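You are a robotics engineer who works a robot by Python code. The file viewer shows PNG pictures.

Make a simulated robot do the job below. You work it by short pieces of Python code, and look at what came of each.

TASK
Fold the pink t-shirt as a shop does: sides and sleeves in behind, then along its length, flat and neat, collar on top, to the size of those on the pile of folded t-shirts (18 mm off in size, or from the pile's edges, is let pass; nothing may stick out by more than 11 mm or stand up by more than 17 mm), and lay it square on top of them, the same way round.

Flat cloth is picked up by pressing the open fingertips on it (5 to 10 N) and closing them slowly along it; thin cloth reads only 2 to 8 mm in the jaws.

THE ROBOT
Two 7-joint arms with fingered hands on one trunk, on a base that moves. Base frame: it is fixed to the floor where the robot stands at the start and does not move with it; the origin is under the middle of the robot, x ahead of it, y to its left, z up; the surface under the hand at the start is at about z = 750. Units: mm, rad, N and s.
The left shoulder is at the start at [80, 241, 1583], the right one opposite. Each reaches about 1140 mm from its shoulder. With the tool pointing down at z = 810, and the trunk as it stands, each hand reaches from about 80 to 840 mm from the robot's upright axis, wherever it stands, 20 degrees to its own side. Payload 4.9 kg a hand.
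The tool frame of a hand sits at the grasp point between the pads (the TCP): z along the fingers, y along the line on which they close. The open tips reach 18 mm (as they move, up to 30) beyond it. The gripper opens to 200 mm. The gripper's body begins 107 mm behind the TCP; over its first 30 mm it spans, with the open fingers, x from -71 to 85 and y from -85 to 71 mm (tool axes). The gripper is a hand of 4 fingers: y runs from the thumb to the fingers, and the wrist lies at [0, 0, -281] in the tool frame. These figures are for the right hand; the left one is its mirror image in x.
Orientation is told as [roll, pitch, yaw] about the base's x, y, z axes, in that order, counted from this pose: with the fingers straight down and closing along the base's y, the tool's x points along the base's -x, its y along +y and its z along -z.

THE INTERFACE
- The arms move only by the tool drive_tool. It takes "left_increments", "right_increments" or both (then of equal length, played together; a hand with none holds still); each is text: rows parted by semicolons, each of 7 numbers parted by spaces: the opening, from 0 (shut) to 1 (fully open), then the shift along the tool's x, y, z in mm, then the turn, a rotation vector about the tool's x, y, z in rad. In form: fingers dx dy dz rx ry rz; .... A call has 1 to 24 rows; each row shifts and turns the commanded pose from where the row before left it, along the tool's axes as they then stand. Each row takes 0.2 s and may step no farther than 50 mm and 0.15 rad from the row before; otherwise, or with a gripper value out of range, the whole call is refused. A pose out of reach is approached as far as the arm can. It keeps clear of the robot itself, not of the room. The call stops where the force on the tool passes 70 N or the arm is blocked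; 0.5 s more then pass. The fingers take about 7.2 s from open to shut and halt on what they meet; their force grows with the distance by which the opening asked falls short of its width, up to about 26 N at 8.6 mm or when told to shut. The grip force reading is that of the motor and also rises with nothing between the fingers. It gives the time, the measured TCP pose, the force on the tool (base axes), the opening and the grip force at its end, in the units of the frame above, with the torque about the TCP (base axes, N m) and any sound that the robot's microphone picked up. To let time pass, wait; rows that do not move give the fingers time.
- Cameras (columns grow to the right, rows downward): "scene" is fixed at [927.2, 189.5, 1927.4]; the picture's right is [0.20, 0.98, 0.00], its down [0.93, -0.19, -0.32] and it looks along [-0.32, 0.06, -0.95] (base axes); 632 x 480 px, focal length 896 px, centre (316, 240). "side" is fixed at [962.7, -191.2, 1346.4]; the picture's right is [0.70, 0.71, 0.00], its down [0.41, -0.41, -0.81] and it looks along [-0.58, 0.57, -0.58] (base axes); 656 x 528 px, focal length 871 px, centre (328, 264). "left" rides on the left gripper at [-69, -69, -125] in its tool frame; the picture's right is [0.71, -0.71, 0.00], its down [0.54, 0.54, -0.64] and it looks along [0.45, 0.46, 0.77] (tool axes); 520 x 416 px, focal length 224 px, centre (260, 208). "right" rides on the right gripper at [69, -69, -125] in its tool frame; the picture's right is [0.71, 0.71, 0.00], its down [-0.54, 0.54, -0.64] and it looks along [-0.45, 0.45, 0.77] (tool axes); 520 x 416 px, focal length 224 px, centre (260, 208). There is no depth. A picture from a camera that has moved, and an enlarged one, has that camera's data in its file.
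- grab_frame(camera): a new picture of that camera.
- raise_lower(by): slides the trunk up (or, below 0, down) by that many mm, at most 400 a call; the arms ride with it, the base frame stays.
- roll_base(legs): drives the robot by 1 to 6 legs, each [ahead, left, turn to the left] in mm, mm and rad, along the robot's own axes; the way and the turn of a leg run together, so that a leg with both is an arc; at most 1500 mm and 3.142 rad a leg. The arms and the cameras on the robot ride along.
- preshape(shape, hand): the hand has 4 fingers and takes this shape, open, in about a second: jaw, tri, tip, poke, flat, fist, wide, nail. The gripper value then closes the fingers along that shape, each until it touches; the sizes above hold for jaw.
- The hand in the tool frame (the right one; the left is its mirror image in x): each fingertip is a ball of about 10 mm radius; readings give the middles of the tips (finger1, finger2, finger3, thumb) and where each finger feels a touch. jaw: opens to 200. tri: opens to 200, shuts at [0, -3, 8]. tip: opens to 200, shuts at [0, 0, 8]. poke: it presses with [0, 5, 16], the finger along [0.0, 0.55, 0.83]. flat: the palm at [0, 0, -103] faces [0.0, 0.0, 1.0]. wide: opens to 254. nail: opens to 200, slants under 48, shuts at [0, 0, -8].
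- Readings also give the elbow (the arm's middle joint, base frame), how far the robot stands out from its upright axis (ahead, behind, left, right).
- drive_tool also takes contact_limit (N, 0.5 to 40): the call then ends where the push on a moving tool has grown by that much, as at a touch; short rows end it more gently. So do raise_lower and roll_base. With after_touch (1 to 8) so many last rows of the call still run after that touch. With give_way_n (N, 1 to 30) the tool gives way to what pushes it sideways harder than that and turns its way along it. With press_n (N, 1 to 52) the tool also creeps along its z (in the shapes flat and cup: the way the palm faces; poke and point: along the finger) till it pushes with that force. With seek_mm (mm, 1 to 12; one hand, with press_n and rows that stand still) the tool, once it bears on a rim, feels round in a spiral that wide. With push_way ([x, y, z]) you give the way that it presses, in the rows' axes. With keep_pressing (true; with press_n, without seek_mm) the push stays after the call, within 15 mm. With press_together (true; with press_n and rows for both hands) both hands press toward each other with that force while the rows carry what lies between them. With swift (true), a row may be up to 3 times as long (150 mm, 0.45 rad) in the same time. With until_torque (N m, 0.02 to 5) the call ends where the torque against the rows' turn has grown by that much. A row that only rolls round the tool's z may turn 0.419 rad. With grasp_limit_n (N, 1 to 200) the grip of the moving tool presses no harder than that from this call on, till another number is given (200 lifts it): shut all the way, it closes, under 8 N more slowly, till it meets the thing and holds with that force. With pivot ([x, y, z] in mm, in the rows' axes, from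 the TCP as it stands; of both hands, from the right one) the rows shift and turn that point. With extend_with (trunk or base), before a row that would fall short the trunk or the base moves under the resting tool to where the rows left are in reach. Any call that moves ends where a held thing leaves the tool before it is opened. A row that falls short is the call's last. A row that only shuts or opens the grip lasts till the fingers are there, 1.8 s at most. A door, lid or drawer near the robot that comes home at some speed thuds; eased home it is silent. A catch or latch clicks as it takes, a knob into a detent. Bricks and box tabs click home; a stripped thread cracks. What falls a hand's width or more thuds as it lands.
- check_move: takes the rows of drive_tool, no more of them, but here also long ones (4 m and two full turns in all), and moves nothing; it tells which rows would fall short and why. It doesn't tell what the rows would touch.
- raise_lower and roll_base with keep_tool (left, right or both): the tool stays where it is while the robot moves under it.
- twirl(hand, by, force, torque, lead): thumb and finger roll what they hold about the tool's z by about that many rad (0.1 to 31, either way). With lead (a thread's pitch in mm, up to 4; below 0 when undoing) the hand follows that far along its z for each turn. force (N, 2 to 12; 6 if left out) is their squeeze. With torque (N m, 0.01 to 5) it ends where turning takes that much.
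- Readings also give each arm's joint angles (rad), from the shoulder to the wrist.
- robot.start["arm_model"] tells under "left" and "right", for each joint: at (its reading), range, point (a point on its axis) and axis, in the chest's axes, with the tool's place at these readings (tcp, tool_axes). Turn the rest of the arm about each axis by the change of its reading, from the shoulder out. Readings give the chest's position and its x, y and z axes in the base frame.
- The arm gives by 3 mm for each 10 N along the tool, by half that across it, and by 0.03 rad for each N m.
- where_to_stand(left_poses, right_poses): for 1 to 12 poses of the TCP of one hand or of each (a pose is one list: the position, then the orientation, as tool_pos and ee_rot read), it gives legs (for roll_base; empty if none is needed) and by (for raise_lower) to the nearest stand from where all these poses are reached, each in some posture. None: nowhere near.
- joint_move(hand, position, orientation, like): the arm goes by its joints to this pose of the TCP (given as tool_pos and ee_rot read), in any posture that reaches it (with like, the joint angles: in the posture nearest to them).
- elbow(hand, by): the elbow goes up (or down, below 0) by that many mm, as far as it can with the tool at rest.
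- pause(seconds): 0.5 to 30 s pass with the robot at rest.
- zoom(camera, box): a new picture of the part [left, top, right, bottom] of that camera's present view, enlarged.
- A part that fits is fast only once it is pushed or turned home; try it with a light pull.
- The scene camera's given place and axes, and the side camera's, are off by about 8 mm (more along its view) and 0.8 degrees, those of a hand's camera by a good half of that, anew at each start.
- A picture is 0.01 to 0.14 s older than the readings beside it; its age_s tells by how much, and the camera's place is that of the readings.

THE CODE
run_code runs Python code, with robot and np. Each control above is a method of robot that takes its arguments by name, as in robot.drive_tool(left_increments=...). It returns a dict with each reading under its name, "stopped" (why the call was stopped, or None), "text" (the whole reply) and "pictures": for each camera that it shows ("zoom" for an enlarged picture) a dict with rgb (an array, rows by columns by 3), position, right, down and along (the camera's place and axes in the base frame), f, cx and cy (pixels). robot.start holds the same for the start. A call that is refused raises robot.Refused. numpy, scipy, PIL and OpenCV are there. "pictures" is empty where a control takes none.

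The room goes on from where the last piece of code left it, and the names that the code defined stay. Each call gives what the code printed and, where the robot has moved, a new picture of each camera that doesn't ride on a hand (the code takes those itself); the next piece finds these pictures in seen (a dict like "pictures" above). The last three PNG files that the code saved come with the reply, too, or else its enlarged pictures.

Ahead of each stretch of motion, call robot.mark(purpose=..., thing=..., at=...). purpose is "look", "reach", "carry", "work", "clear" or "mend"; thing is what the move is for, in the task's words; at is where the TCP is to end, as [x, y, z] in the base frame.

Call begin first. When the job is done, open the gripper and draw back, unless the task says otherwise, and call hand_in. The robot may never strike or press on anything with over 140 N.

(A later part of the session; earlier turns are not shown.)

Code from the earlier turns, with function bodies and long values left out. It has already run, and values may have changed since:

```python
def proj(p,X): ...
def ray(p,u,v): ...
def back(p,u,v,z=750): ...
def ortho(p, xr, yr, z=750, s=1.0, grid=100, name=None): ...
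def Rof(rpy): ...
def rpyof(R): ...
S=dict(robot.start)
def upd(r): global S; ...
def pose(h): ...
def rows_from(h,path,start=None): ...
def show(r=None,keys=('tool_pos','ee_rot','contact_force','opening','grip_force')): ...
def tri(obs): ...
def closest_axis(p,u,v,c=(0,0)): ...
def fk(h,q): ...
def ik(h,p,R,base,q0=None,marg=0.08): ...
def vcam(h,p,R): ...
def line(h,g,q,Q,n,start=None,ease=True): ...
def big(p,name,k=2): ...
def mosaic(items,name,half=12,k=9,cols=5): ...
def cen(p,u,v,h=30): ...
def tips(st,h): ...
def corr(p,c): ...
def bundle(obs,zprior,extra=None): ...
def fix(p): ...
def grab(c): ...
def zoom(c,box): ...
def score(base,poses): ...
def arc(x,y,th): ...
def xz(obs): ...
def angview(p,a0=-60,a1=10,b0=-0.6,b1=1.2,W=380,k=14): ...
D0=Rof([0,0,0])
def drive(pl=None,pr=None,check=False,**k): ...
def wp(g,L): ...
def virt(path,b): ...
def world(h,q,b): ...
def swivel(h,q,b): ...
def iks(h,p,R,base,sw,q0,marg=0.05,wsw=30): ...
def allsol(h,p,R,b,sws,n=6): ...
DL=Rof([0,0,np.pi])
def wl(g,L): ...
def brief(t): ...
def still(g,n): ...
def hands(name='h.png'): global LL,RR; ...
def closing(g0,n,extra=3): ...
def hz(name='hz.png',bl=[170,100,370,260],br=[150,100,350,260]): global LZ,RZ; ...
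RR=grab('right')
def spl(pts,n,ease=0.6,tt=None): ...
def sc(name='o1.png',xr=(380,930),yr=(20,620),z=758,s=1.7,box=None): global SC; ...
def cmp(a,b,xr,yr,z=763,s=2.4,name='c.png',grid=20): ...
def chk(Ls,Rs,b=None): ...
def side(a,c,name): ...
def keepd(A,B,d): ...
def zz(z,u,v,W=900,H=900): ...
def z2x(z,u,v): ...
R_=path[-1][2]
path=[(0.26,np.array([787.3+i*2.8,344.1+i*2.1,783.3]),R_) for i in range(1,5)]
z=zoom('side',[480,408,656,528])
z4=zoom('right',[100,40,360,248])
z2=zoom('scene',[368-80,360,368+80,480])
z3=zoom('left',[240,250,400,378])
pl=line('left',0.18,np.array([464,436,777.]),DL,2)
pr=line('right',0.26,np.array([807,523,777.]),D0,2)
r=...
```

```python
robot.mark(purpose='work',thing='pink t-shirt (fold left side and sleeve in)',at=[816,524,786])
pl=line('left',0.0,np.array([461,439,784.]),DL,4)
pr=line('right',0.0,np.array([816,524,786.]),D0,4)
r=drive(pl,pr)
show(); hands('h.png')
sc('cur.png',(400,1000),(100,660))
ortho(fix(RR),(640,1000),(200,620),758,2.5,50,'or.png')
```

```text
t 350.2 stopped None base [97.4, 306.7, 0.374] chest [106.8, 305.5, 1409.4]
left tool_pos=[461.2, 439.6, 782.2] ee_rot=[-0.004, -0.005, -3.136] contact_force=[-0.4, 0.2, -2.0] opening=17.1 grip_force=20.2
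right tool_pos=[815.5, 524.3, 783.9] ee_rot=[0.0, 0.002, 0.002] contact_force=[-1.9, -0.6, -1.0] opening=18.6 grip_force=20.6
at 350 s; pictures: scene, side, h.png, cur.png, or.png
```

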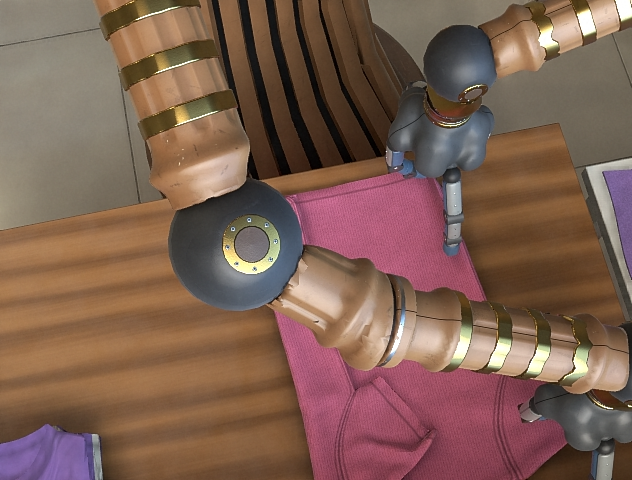

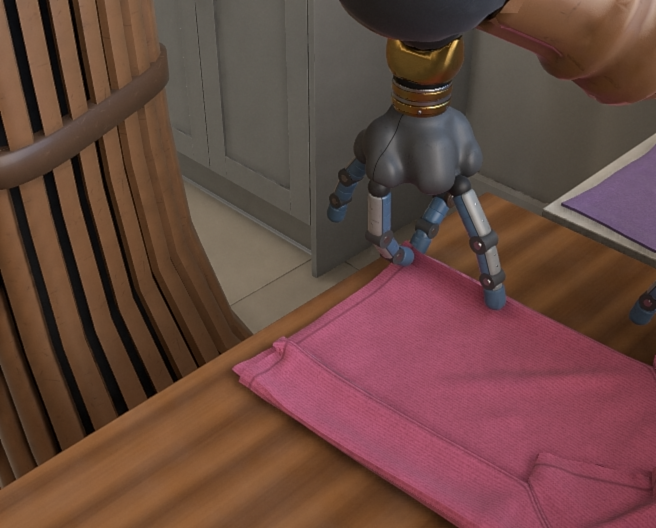

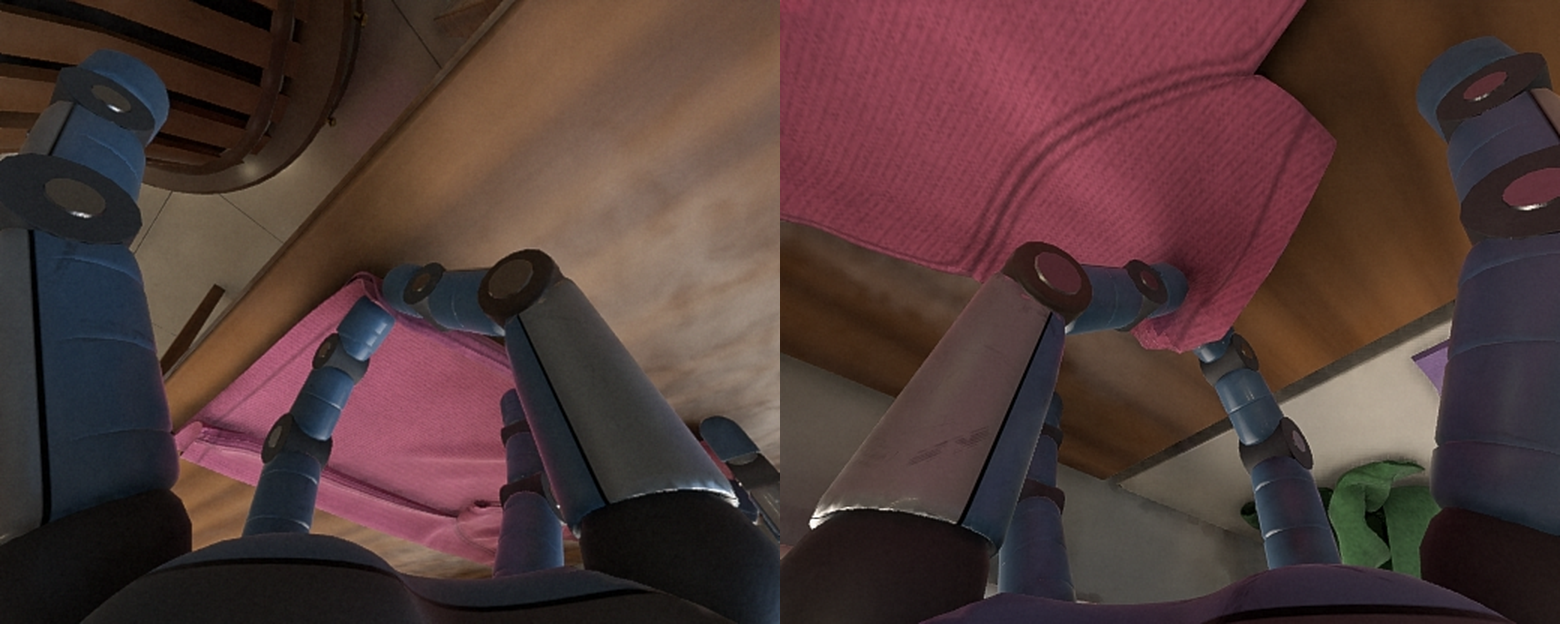

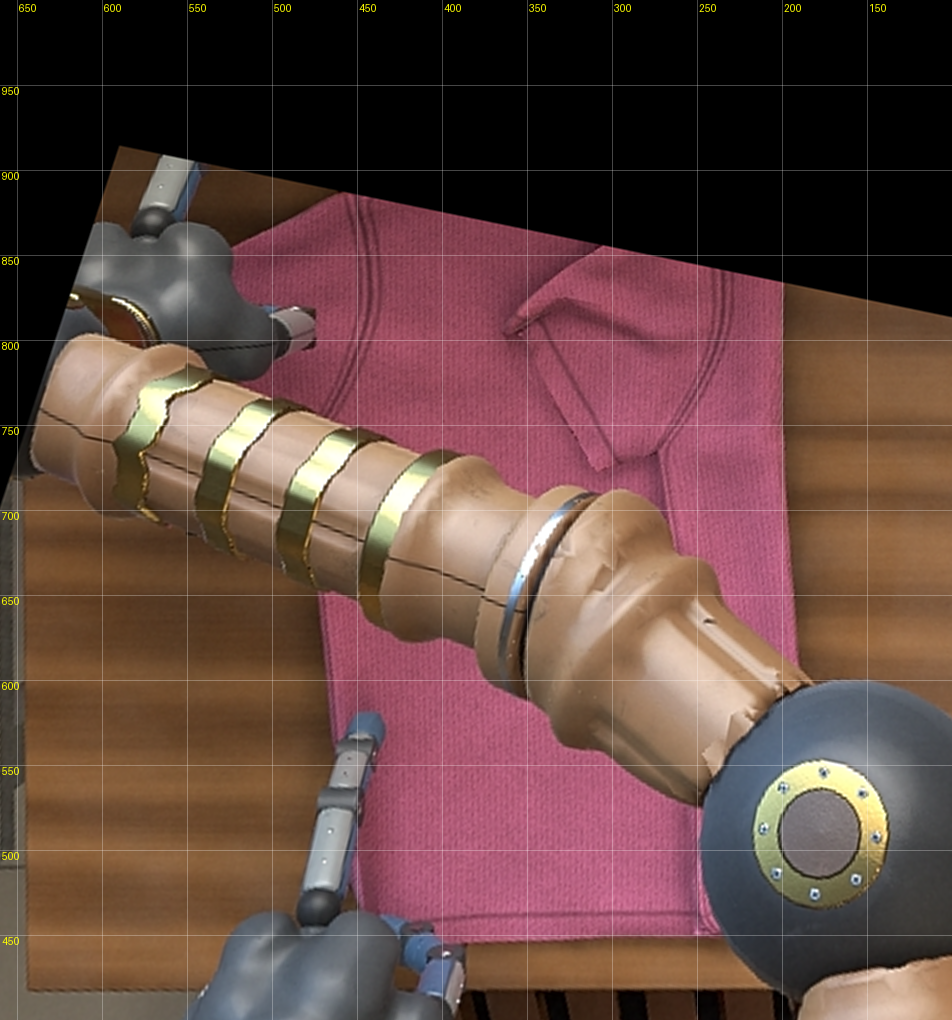

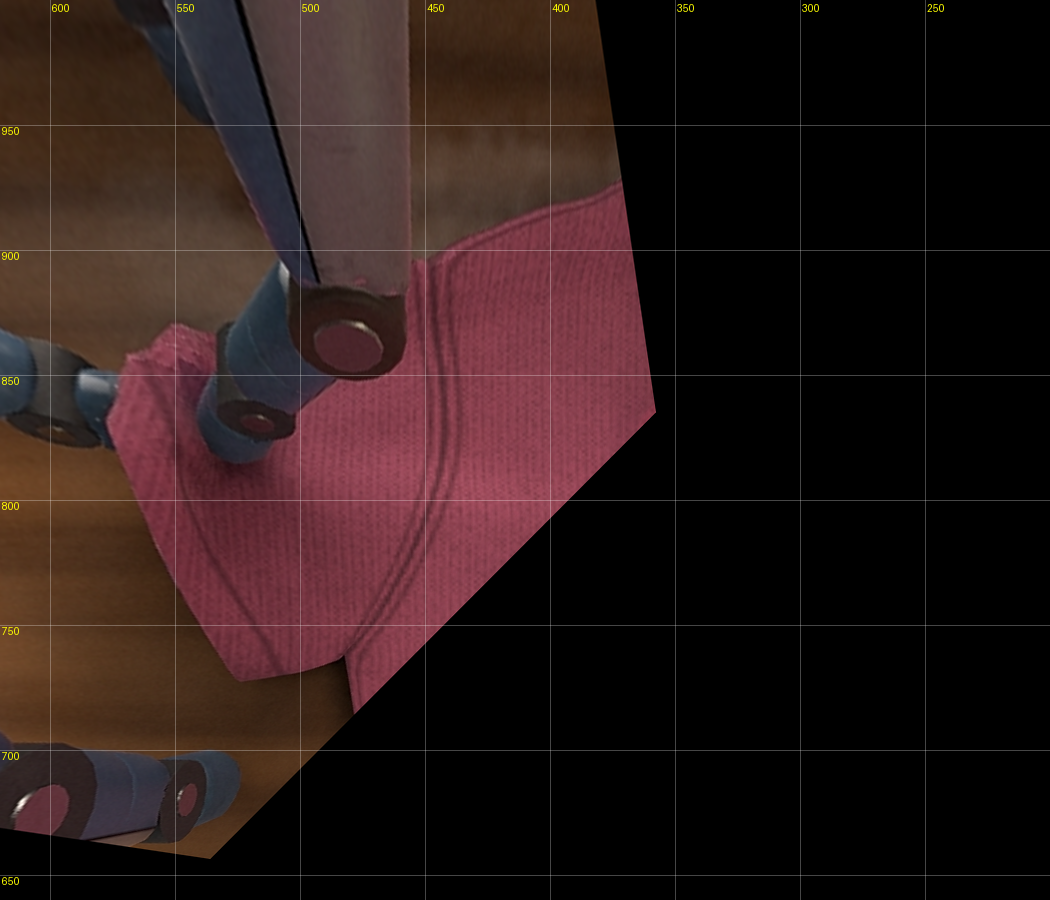

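```python
psd=grab('side')
ortho(fix(psd),(420,800),(140,480),762,3,25,'os.png')
ps=grab('scene')
ortho(fix(ps),(560,880),(160,400),762,4,25,'oc.png')
```

```text
at 350 s; pictures: os.png, oc.png
```

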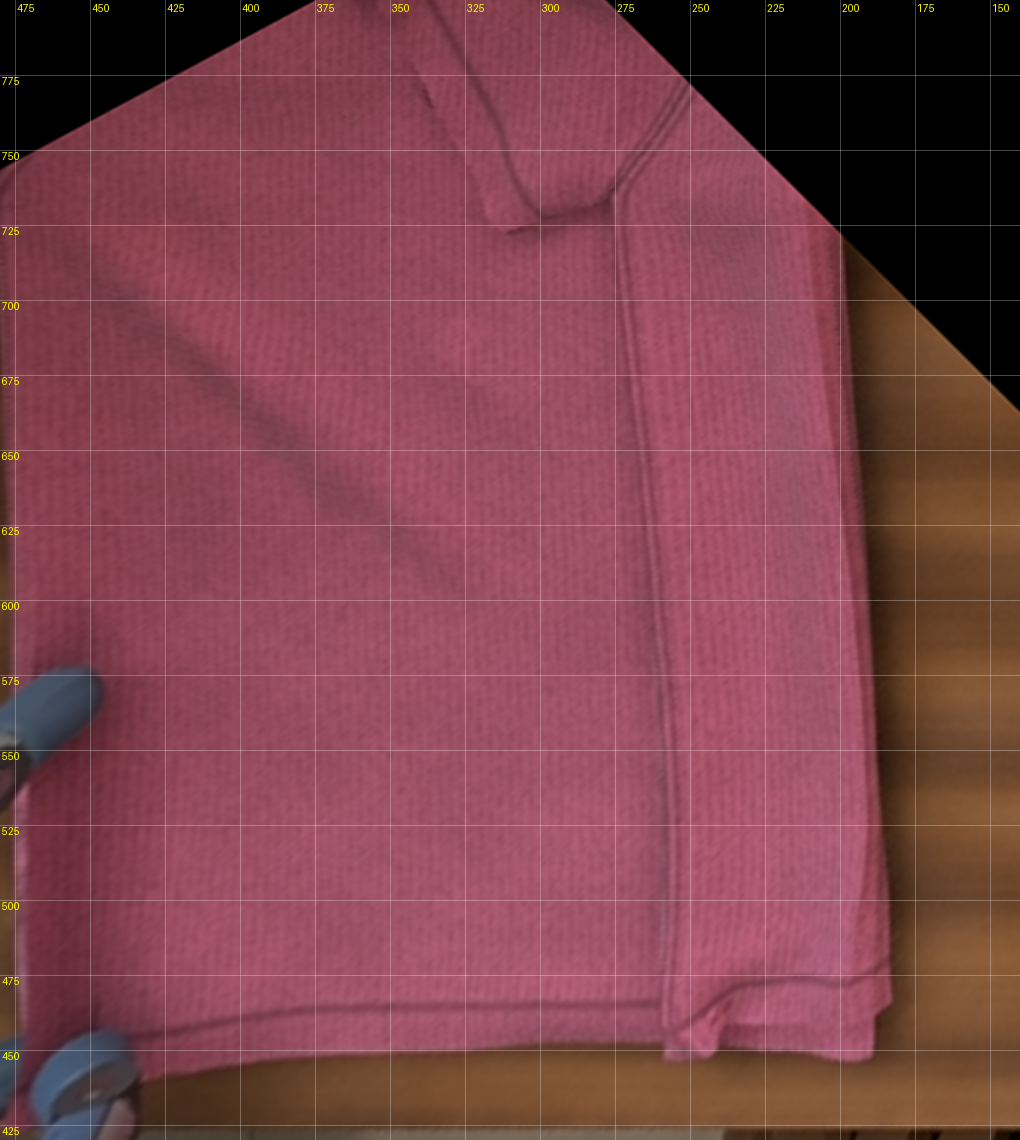

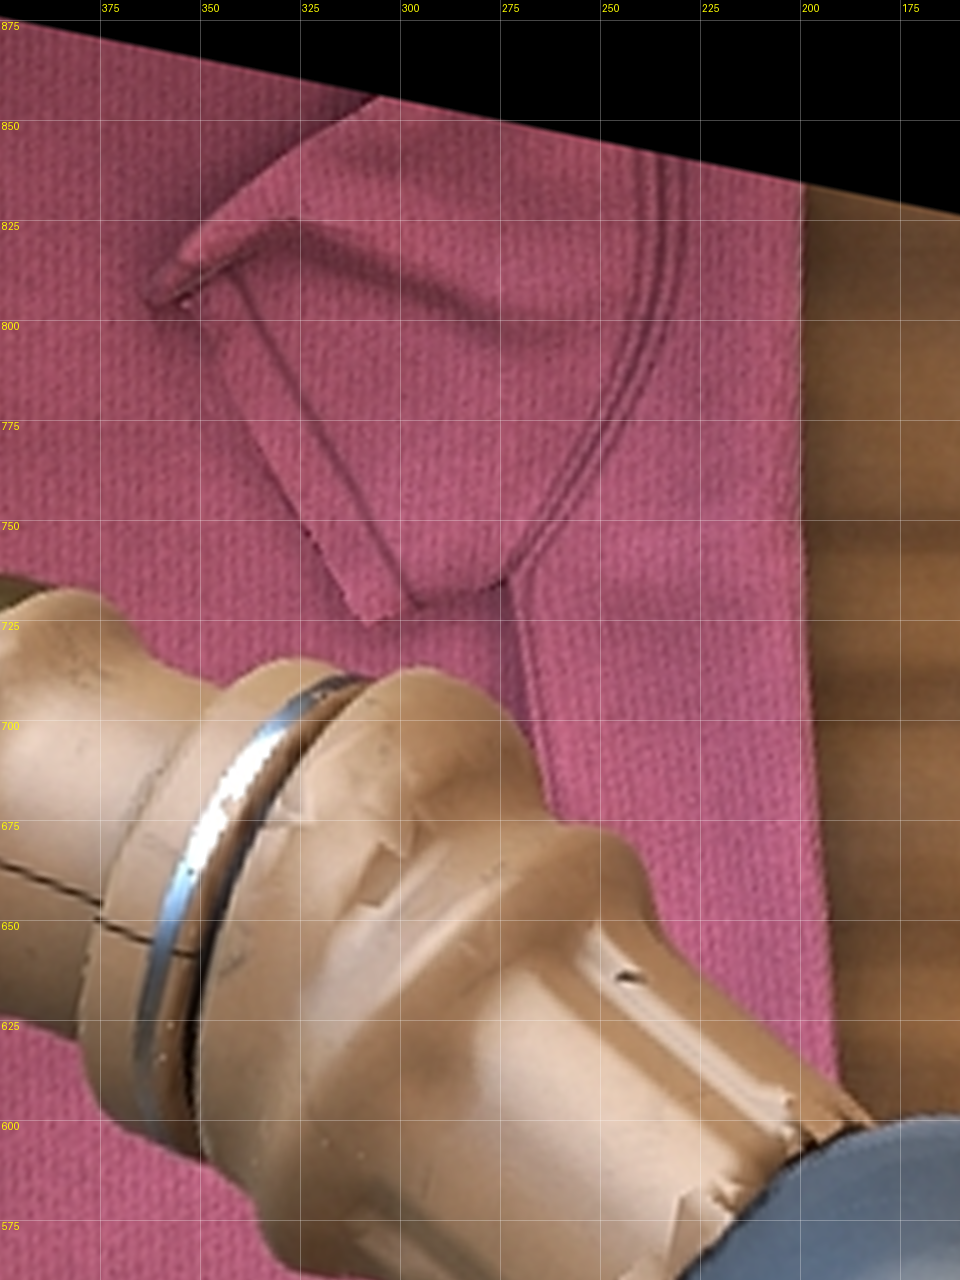

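```python
robot.mark(purpose='work',thing='pink t-shirt (fold left side and sleeve in)',at=[821,305,812])
ptsR=[[815.5,524.3,786,0,0,0],[817,485,803,0.03,0,0],[818,440,845,0.12,0,0],[819,398,866,0.25,0,0],[820,350,846,0.40,0,0],[821,310,815,0.48,0,0]]
ptsL=[[461.2,439.6,784,0,0,0],[461.5,423,791,0.03,0,0],[462,403,804,0.12,0,0],[463,384,811,0.25,0,0],[464,362,805,0.40,0,0],[465,344,795,0.48,0,0]]
tt=[0,0.18,0.4,0.6,0.8,1.0]
pr=wp(0.0,spl(ptsR,18,0.6,tt)); pl=wl(0.0,spl(ptsL,18,0.6,tt))
for a,b in zip(pl,pr): print(np.round(a[1],1),np.round(b[1],1), np.round(a[2][:,2],2), np.round(b[2][:,2],2), round(float(np.linalg.norm(a[1]-b[1])),1))
print(drive(pl,pr,check=True))
```

```text
[461.2 437.  784.9] [815.8 518.1 787.6] [ 0.  0. -1.] [ 0.  0. -1.] 363.7
[461.3 433.6 786.2] [816.1 509.8 790.5] [ 0.    0.01 -1.  ] [ 0.    0.01 -1.  ] 363.0
[461.4 429.3 788. ] [816.5 499.8 795. ] [ 0.    0.01 -1.  ] [ 0.    0.01 -1.  ] 362.1
[461.5 424.4 790.3] [816.9 488.3 801.1] [ 0.    0.03 -1.  ] [ 0.    0.03 -1.  ] 361.3
[461.6 419.  793.4] [817.2 475.8 810. ] [ 0.    0.04 -1.  ] [ 0.    0.04 -1.  ] 360.5
[461.7 413.1 797.5] [817.5 462.6 823.5] [ 0.    0.07 -1.  ] [ 0.    0.07 -1.  ] 360.2
[461.9 406.9 801.8] [817.8 448.8 837.9] [ 0.   0.1 -1. ] [ 0.   0.1 -1. ] 360.2
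[462.1 400.4 805.3] [818.1 434.2 848.9] [ 0.    0.13 -0.99] [ 0.    0.13 -0.99] 360.3
[462.5 393.7 808.6] [818.5 419.4 858.9] [ 0.    0.18 -0.98] [ 0.    0.18 -0.98] 360.5
[462.9 386.8 810.8] [818.9 404.2 865.3] [ 0.    0.23 -0.97] [ 0.    0.23 -0.97] 360.6
[463.2 379.4 810.6] [819.2 388.  864.5] [ 0.    0.28 -0.96] [ 0.    0.28 -0.96] 360.2
[463.6 371.7 808.5] [819.6 371.1 857.7] [ 0.    0.33 -0.94] [ 0.    0.33 -0.94] 359.4
[463.9 364.5 805.9] [819.9 355.5 849.1] [ 0.    0.38 -0.93] [ 0.    0.38 -0.93] 358.7
[464.2 358.5 803.6] [820.2 342.4 841.5] [ 0.    0.41 -0.91] [ 0.    0.41 -0.91] 358.4
[464.4 353.5 801.1] [820.4 331.3 833.7] [ 0.    0.43 -0.9 ] [ 0.    0.43 -0.9 ] 358.2
[464.7 349.4 798.7] [820.7 322.2 826.4] [ 0.    0.44 -0.9 ] [ 0.    0.44 -0.9 ] 358.1
[464.9 346.2 796.6] [820.9 315.  819.9] [ 0.    0.46 -0.89] [ 0.    0.46 -0.89] 358.1
[465. 344. 795.] [821. 310. 815.] [ 0.    0.46 -0.89] [ 0.    0.46 -0.89] 358.2
every row is in reach
left fingertips at the last pose, as now bent (base frame): [[348.0, 347.0, 790.0], [464.0, 337.0, 788.0], [580.0, 346.0, 790.0], [464.0, 355.0, 797.0]]
right fingertips at the last pose, as now bent (base frame): [[705.0, 312.0, 809.0], [821.0, 319.0, 816.0], [937.0, 313.0, 809.0], [821.0, 302.0, 807.0]]
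at 350 s; pictures: scene, side
```

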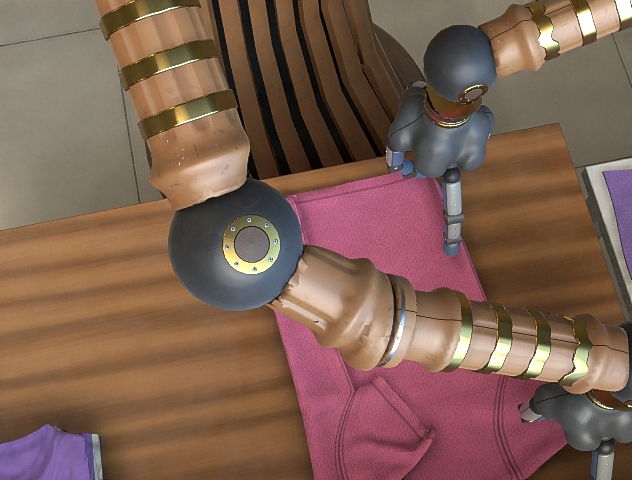

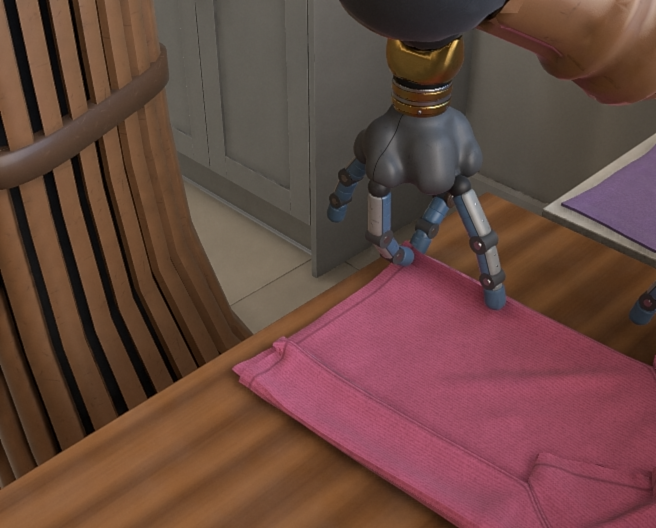

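```python
ptsL=[[461.2,439.6,784,0,0,0],[461.5,423,791,0.03,-0.2,0],[462,403,804,0.12,-0.33,0],[463,384,811,0.25,-0.36,0],[464,362,805,0.40,-0.34,0],[465,344,795,0.48,-0.3,0]]
pl=wl(0.0,spl(ptsL,18,0.6,tt))
print(drive(pl,pr,check=True))
```

```text
every row is in reach
left fingertips at the last pose, as now bent (base frame): [[355.0, 346.0, 756.0], [466.0, 337.0, 789.0], [577.0, 346.0, 825.0], [464.0, 355.0, 797.0]]
right fingertips at the last pose, as now bent (base frame): [[705.0, 312.0, 809.0], [821.0, 319.0, 816.0], [937.0, 313.0, 809.0], [821.0, 302.0, 807.0]]
at 350 s; pictures: scene, side
```

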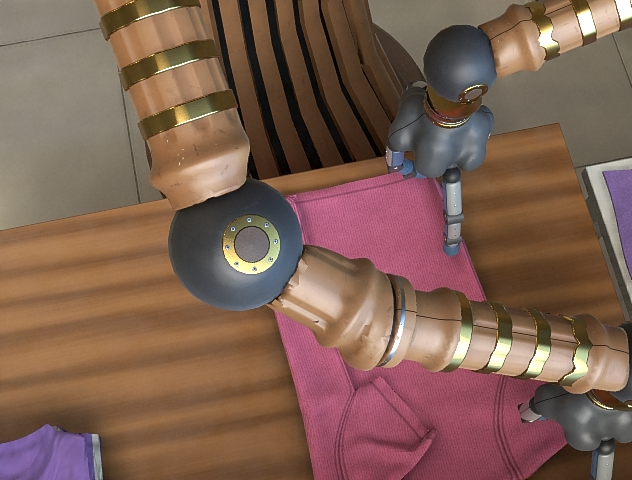

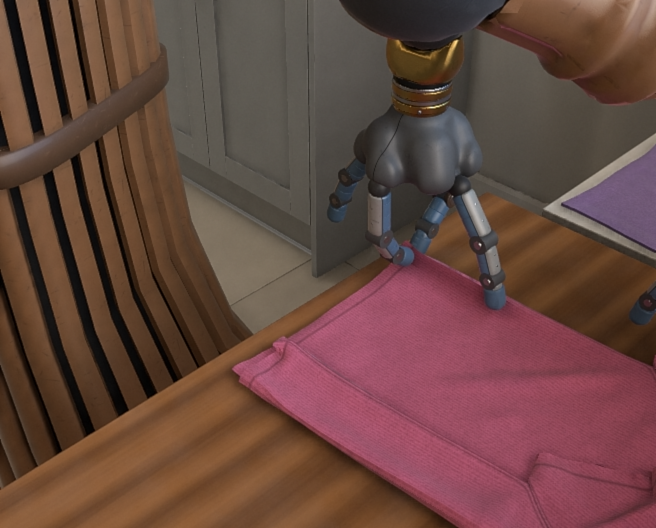

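```python
r=drive(pl,pr)
show(); hands('h.png')
sc('cur.png',(400,1000),(100,560))
ortho(fix(LL),(400,900),(150,500),762,2,25,'ol.png')
```

```text
t 355.0 stopped None base [97.4, 306.7, 0.374] chest [106.5, 301.8, 1409.2]
left tool_pos=[464.1, 344.0, 794.2] ee_rot=[-0.473, 0.3, 3.14] contact_force=[1.4, -1.5, 0.1] opening=17.1 grip_force=20.2
right tool_pos=[821.3, 309.3, 814.1] ee_rot=[0.485, -0.003, 0.003] contact_force=[-1.5, 0.6, -2.2] opening=18.6 grip_force=20.3
at 355 s; pictures: scene, side, h.png, cur.png, ol.png
```

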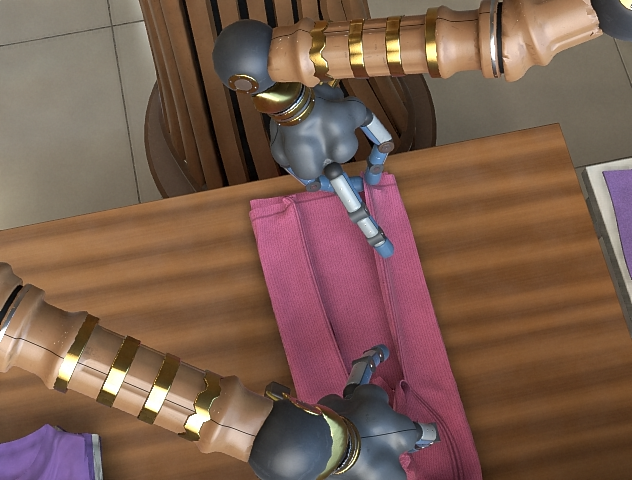

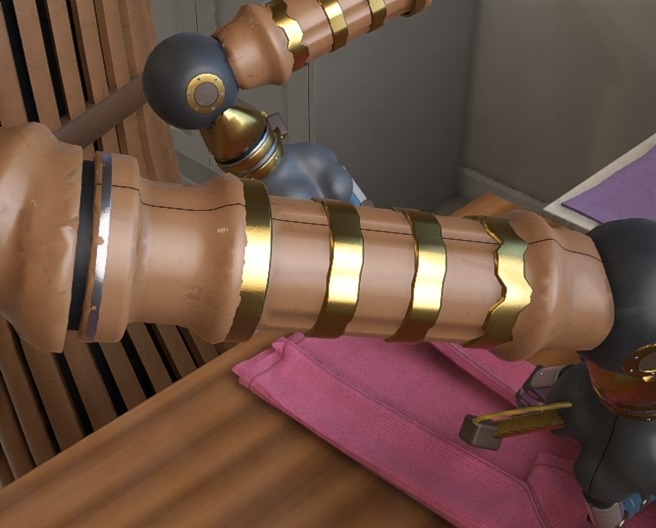

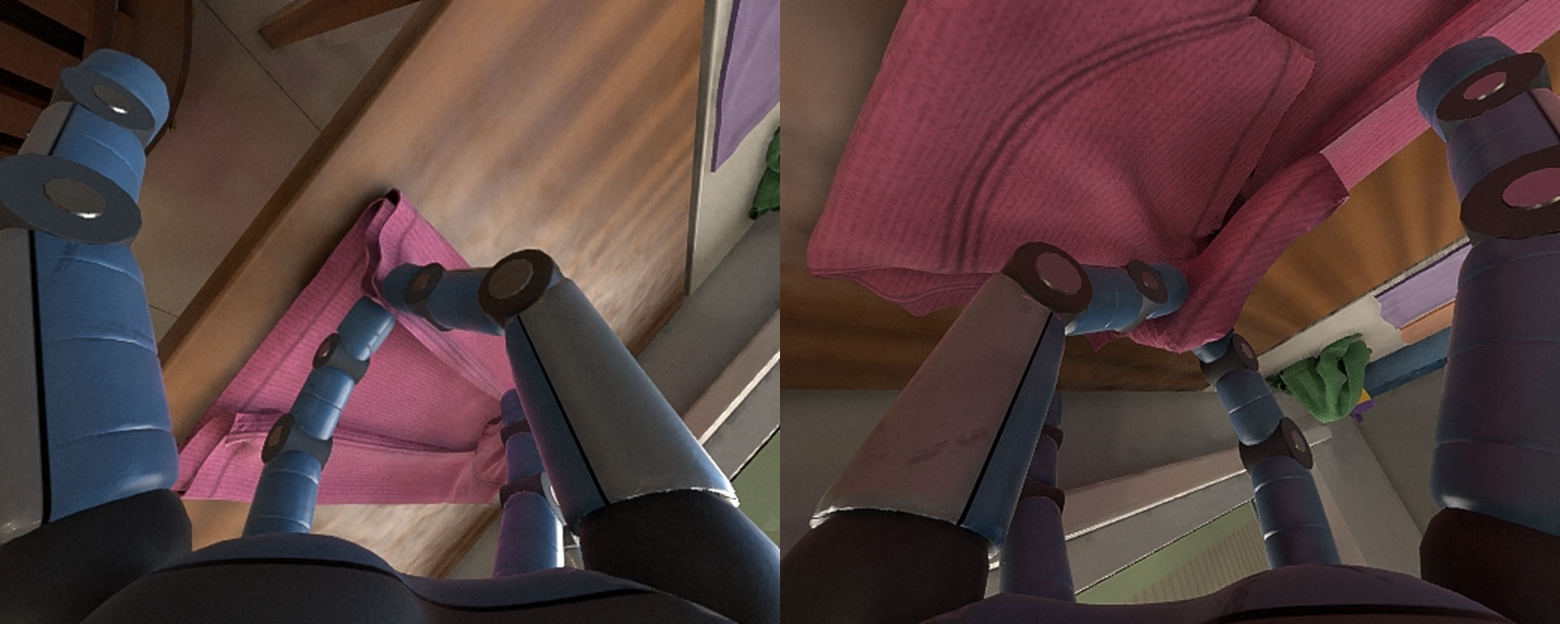

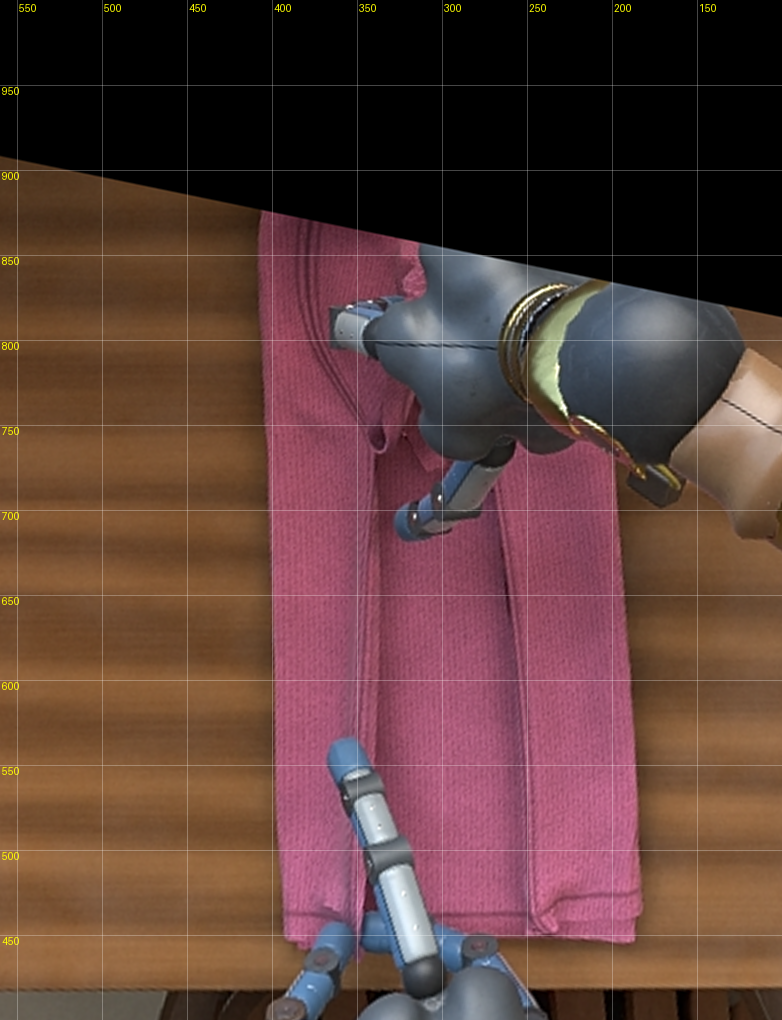

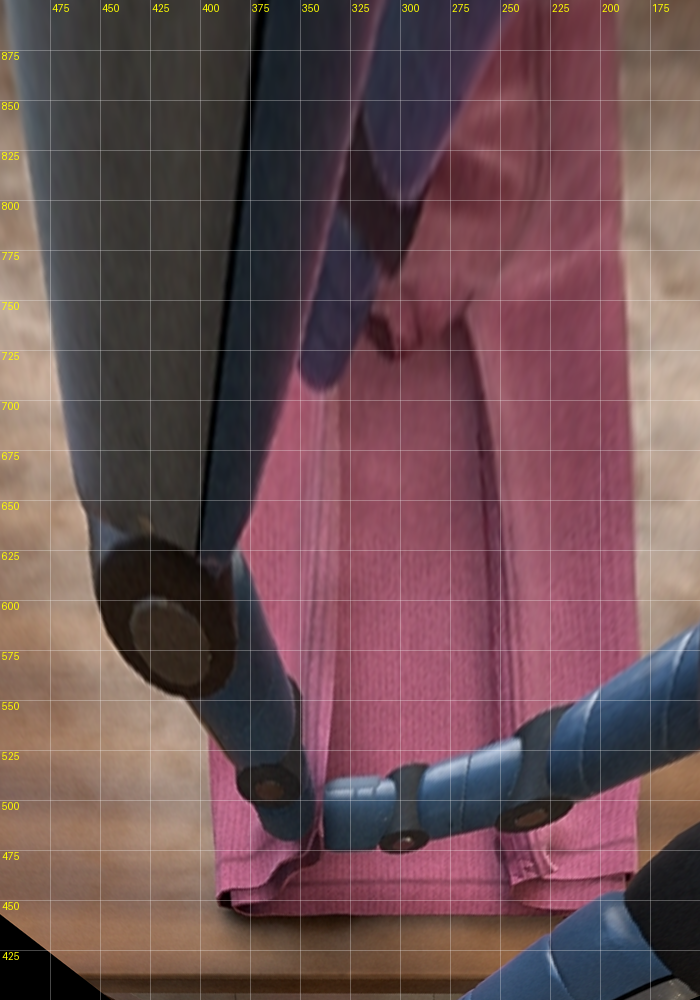

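```python
z2=zoom('scene',[330,330,490,450+0]); big(z2,'zc.png',2)
z4=zoom('right',[220,40,440,216+40]); big(z4,'zr.png',2)
z3=zoom('left',[270,230,390,326]); big(z3,'zl.png',2)
```

```text
at 355 s; pictures: zc.png, zr.png, zl.png
```

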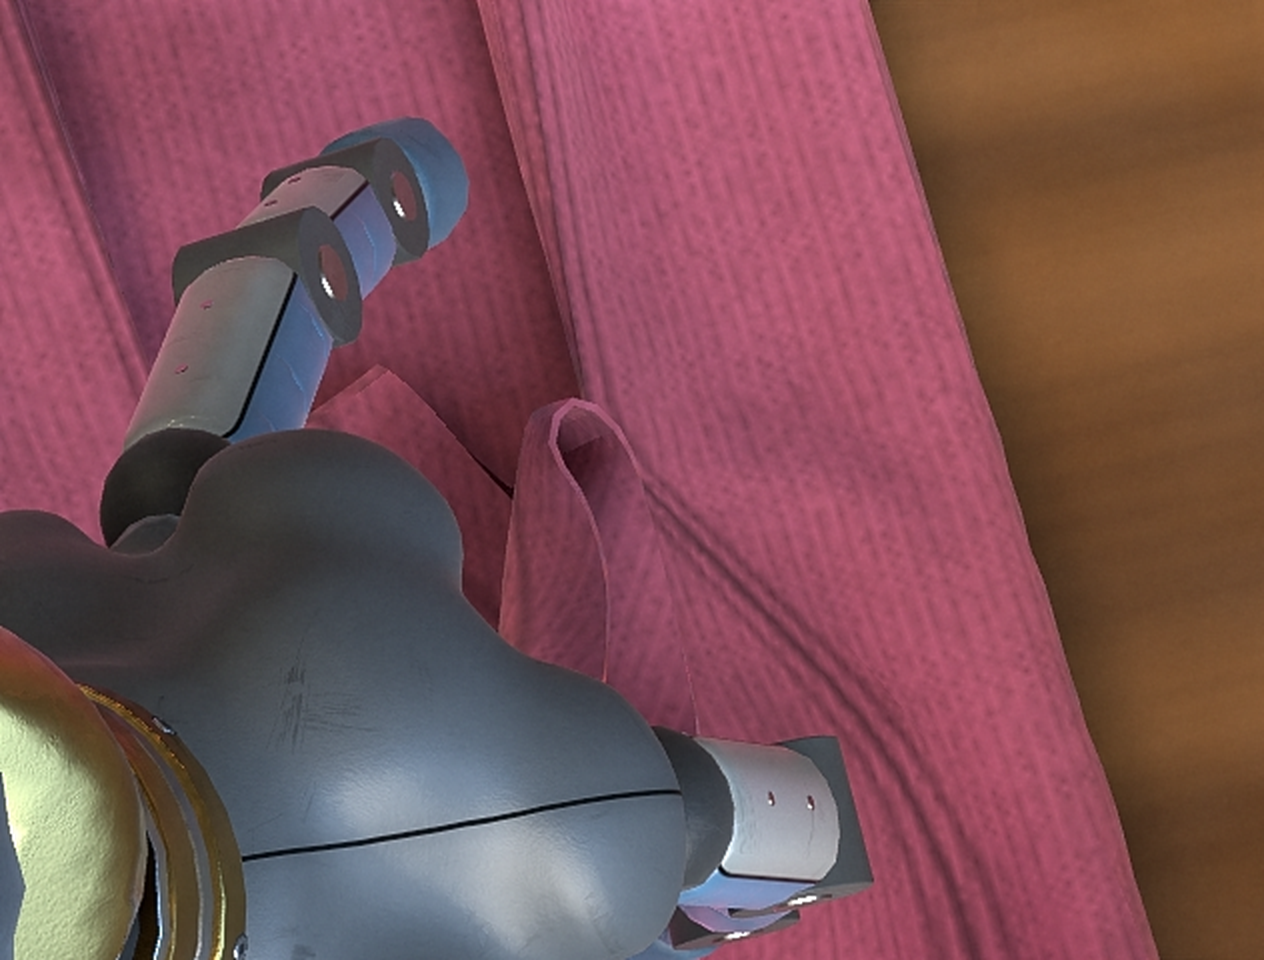

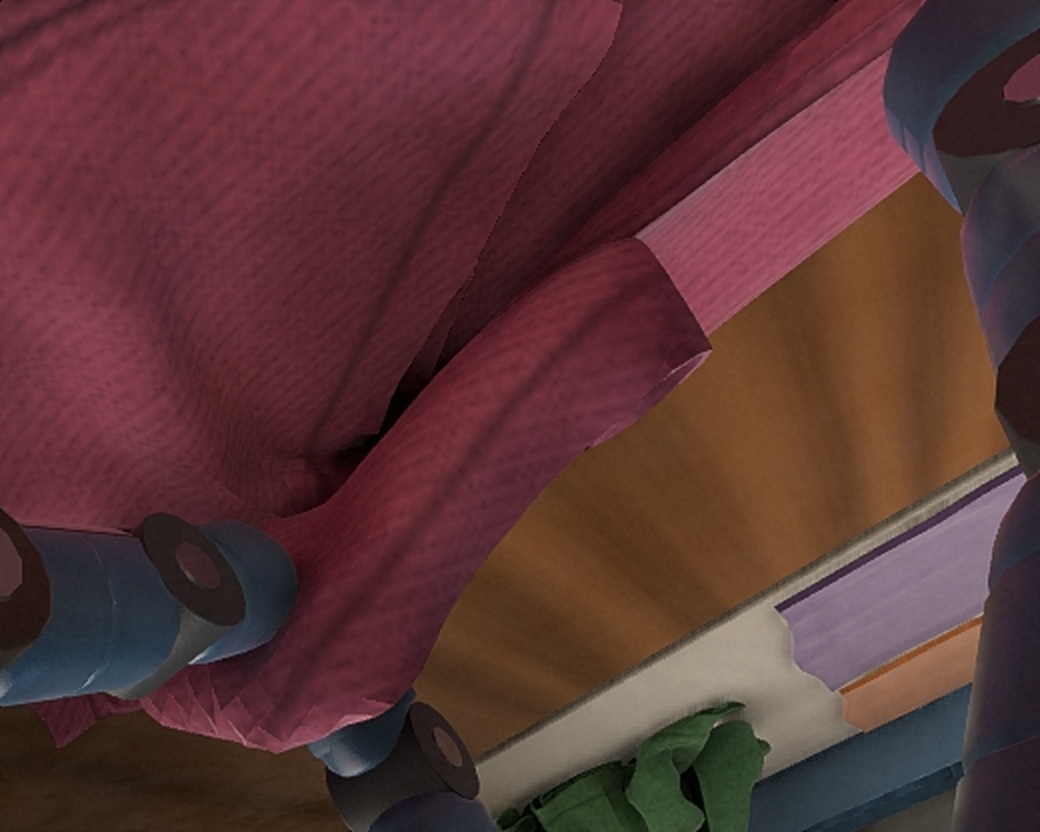

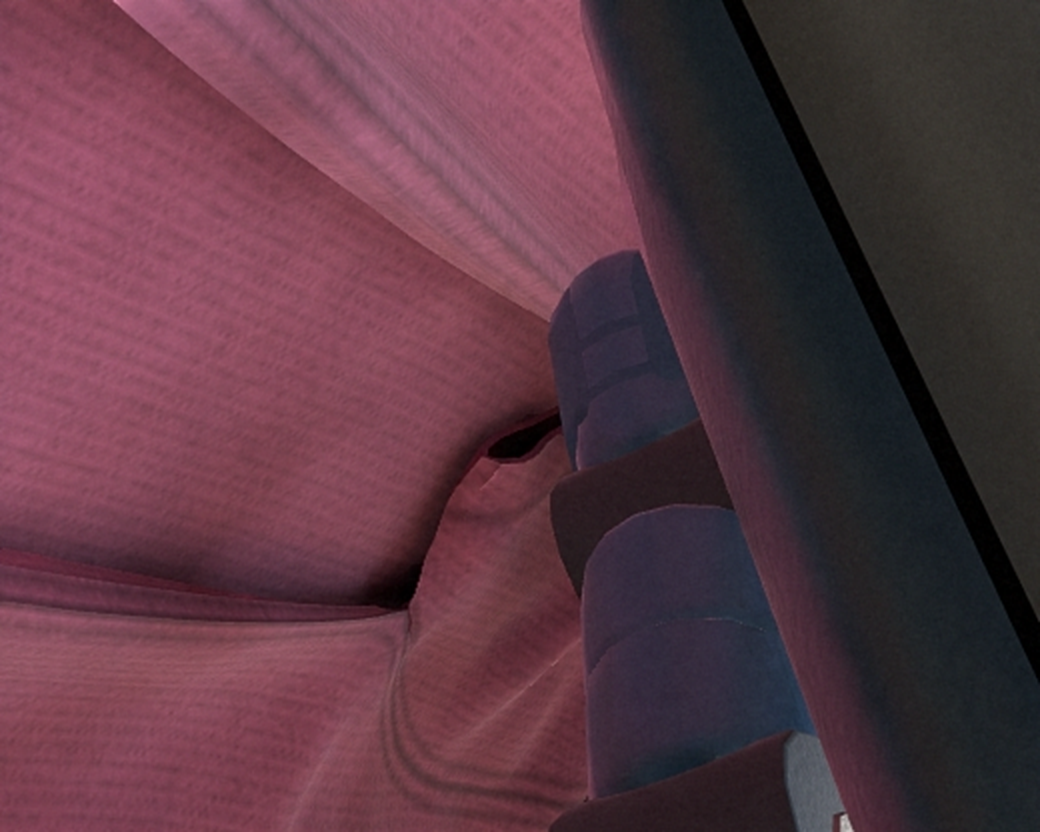

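```python
robot.mark(purpose='work',thing='pink t-shirt (fold left side and sleeve in)',at=[823,284,812])
pr=wp(0.0,spl([[821.3,309.3,814.5,0.485,0,0],[822,297,813,0.68,0,0],[823,284,812,0.88,0,0]],7))
pl=wl(0.0,spl([[464.5,344,794.5,0.475,-0.3,0],[465,331,792,0.58,-0.28,0],[465.5,318,790,0.68,-0.25,0]],7))
print(drive(pl,pr,check=True))
```

```text
every row is in reach
left fingertips at the last pose, as now bent (base frame): [[354.0, 321.0, 757.0], [468.0, 312.0, 783.0], [579.0, 321.0, 815.0], [465.0, 329.0, 795.0]]
right fingertips at the last pose, as now bent (base frame): [[707.0, 289.0, 808.0], [823.0, 292.0, 817.0], [939.0, 289.0, 808.0], [823.0, 280.0, 803.0]]
at 355 s; pictures: scene, side
```

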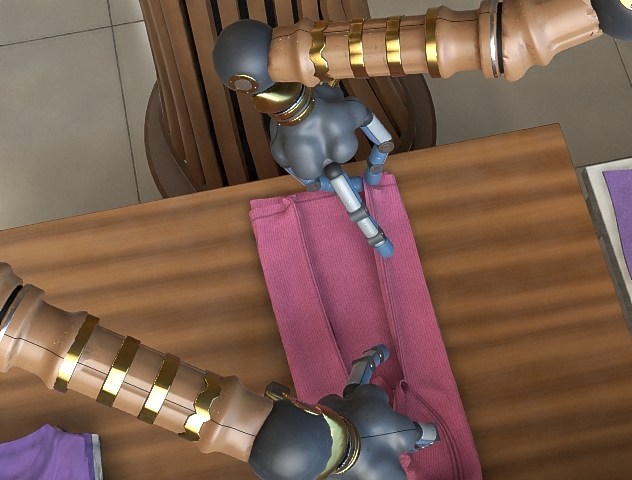

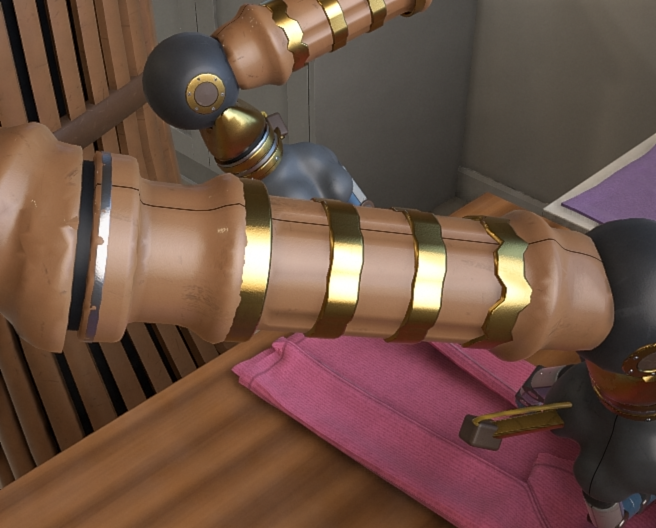

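```python
pl=wl(0.0,spl([[464.5,344,794.5,0.475,-0.3,0],[465,331,793,0.56,-0.28,0],[465.5,319,792,0.64,-0.25,0]],7))
r=drive(pl,pr)
show(); hands('h.png')
sc('cur.png',(400,900),(100,500),762,2.4)
z2=zoom('scene',[300,330,500,480]); big(z2,'zc.png',2)
```

```text
t 356.9 stopped None base [97.4, 306.7, 0.374] chest [106.3, 300.7, 1409.4]
left tool_pos=[466.4, 318.9, 792.7] ee_rot=[-0.646, 0.248, 3.14] contact_force=[0.2, -0.6, 0.6] opening=17.1 grip_force=20.6
right tool_pos=[822.8, 283.4, 812.0] ee_rot=[0.878, -0.002, -0.004] contact_force=[-3.9, 0.7, -2.1] opening=18.6 grip_force=20.4
at 357 s; pictures: scene, side, h.png, cur.png, zc.png
```

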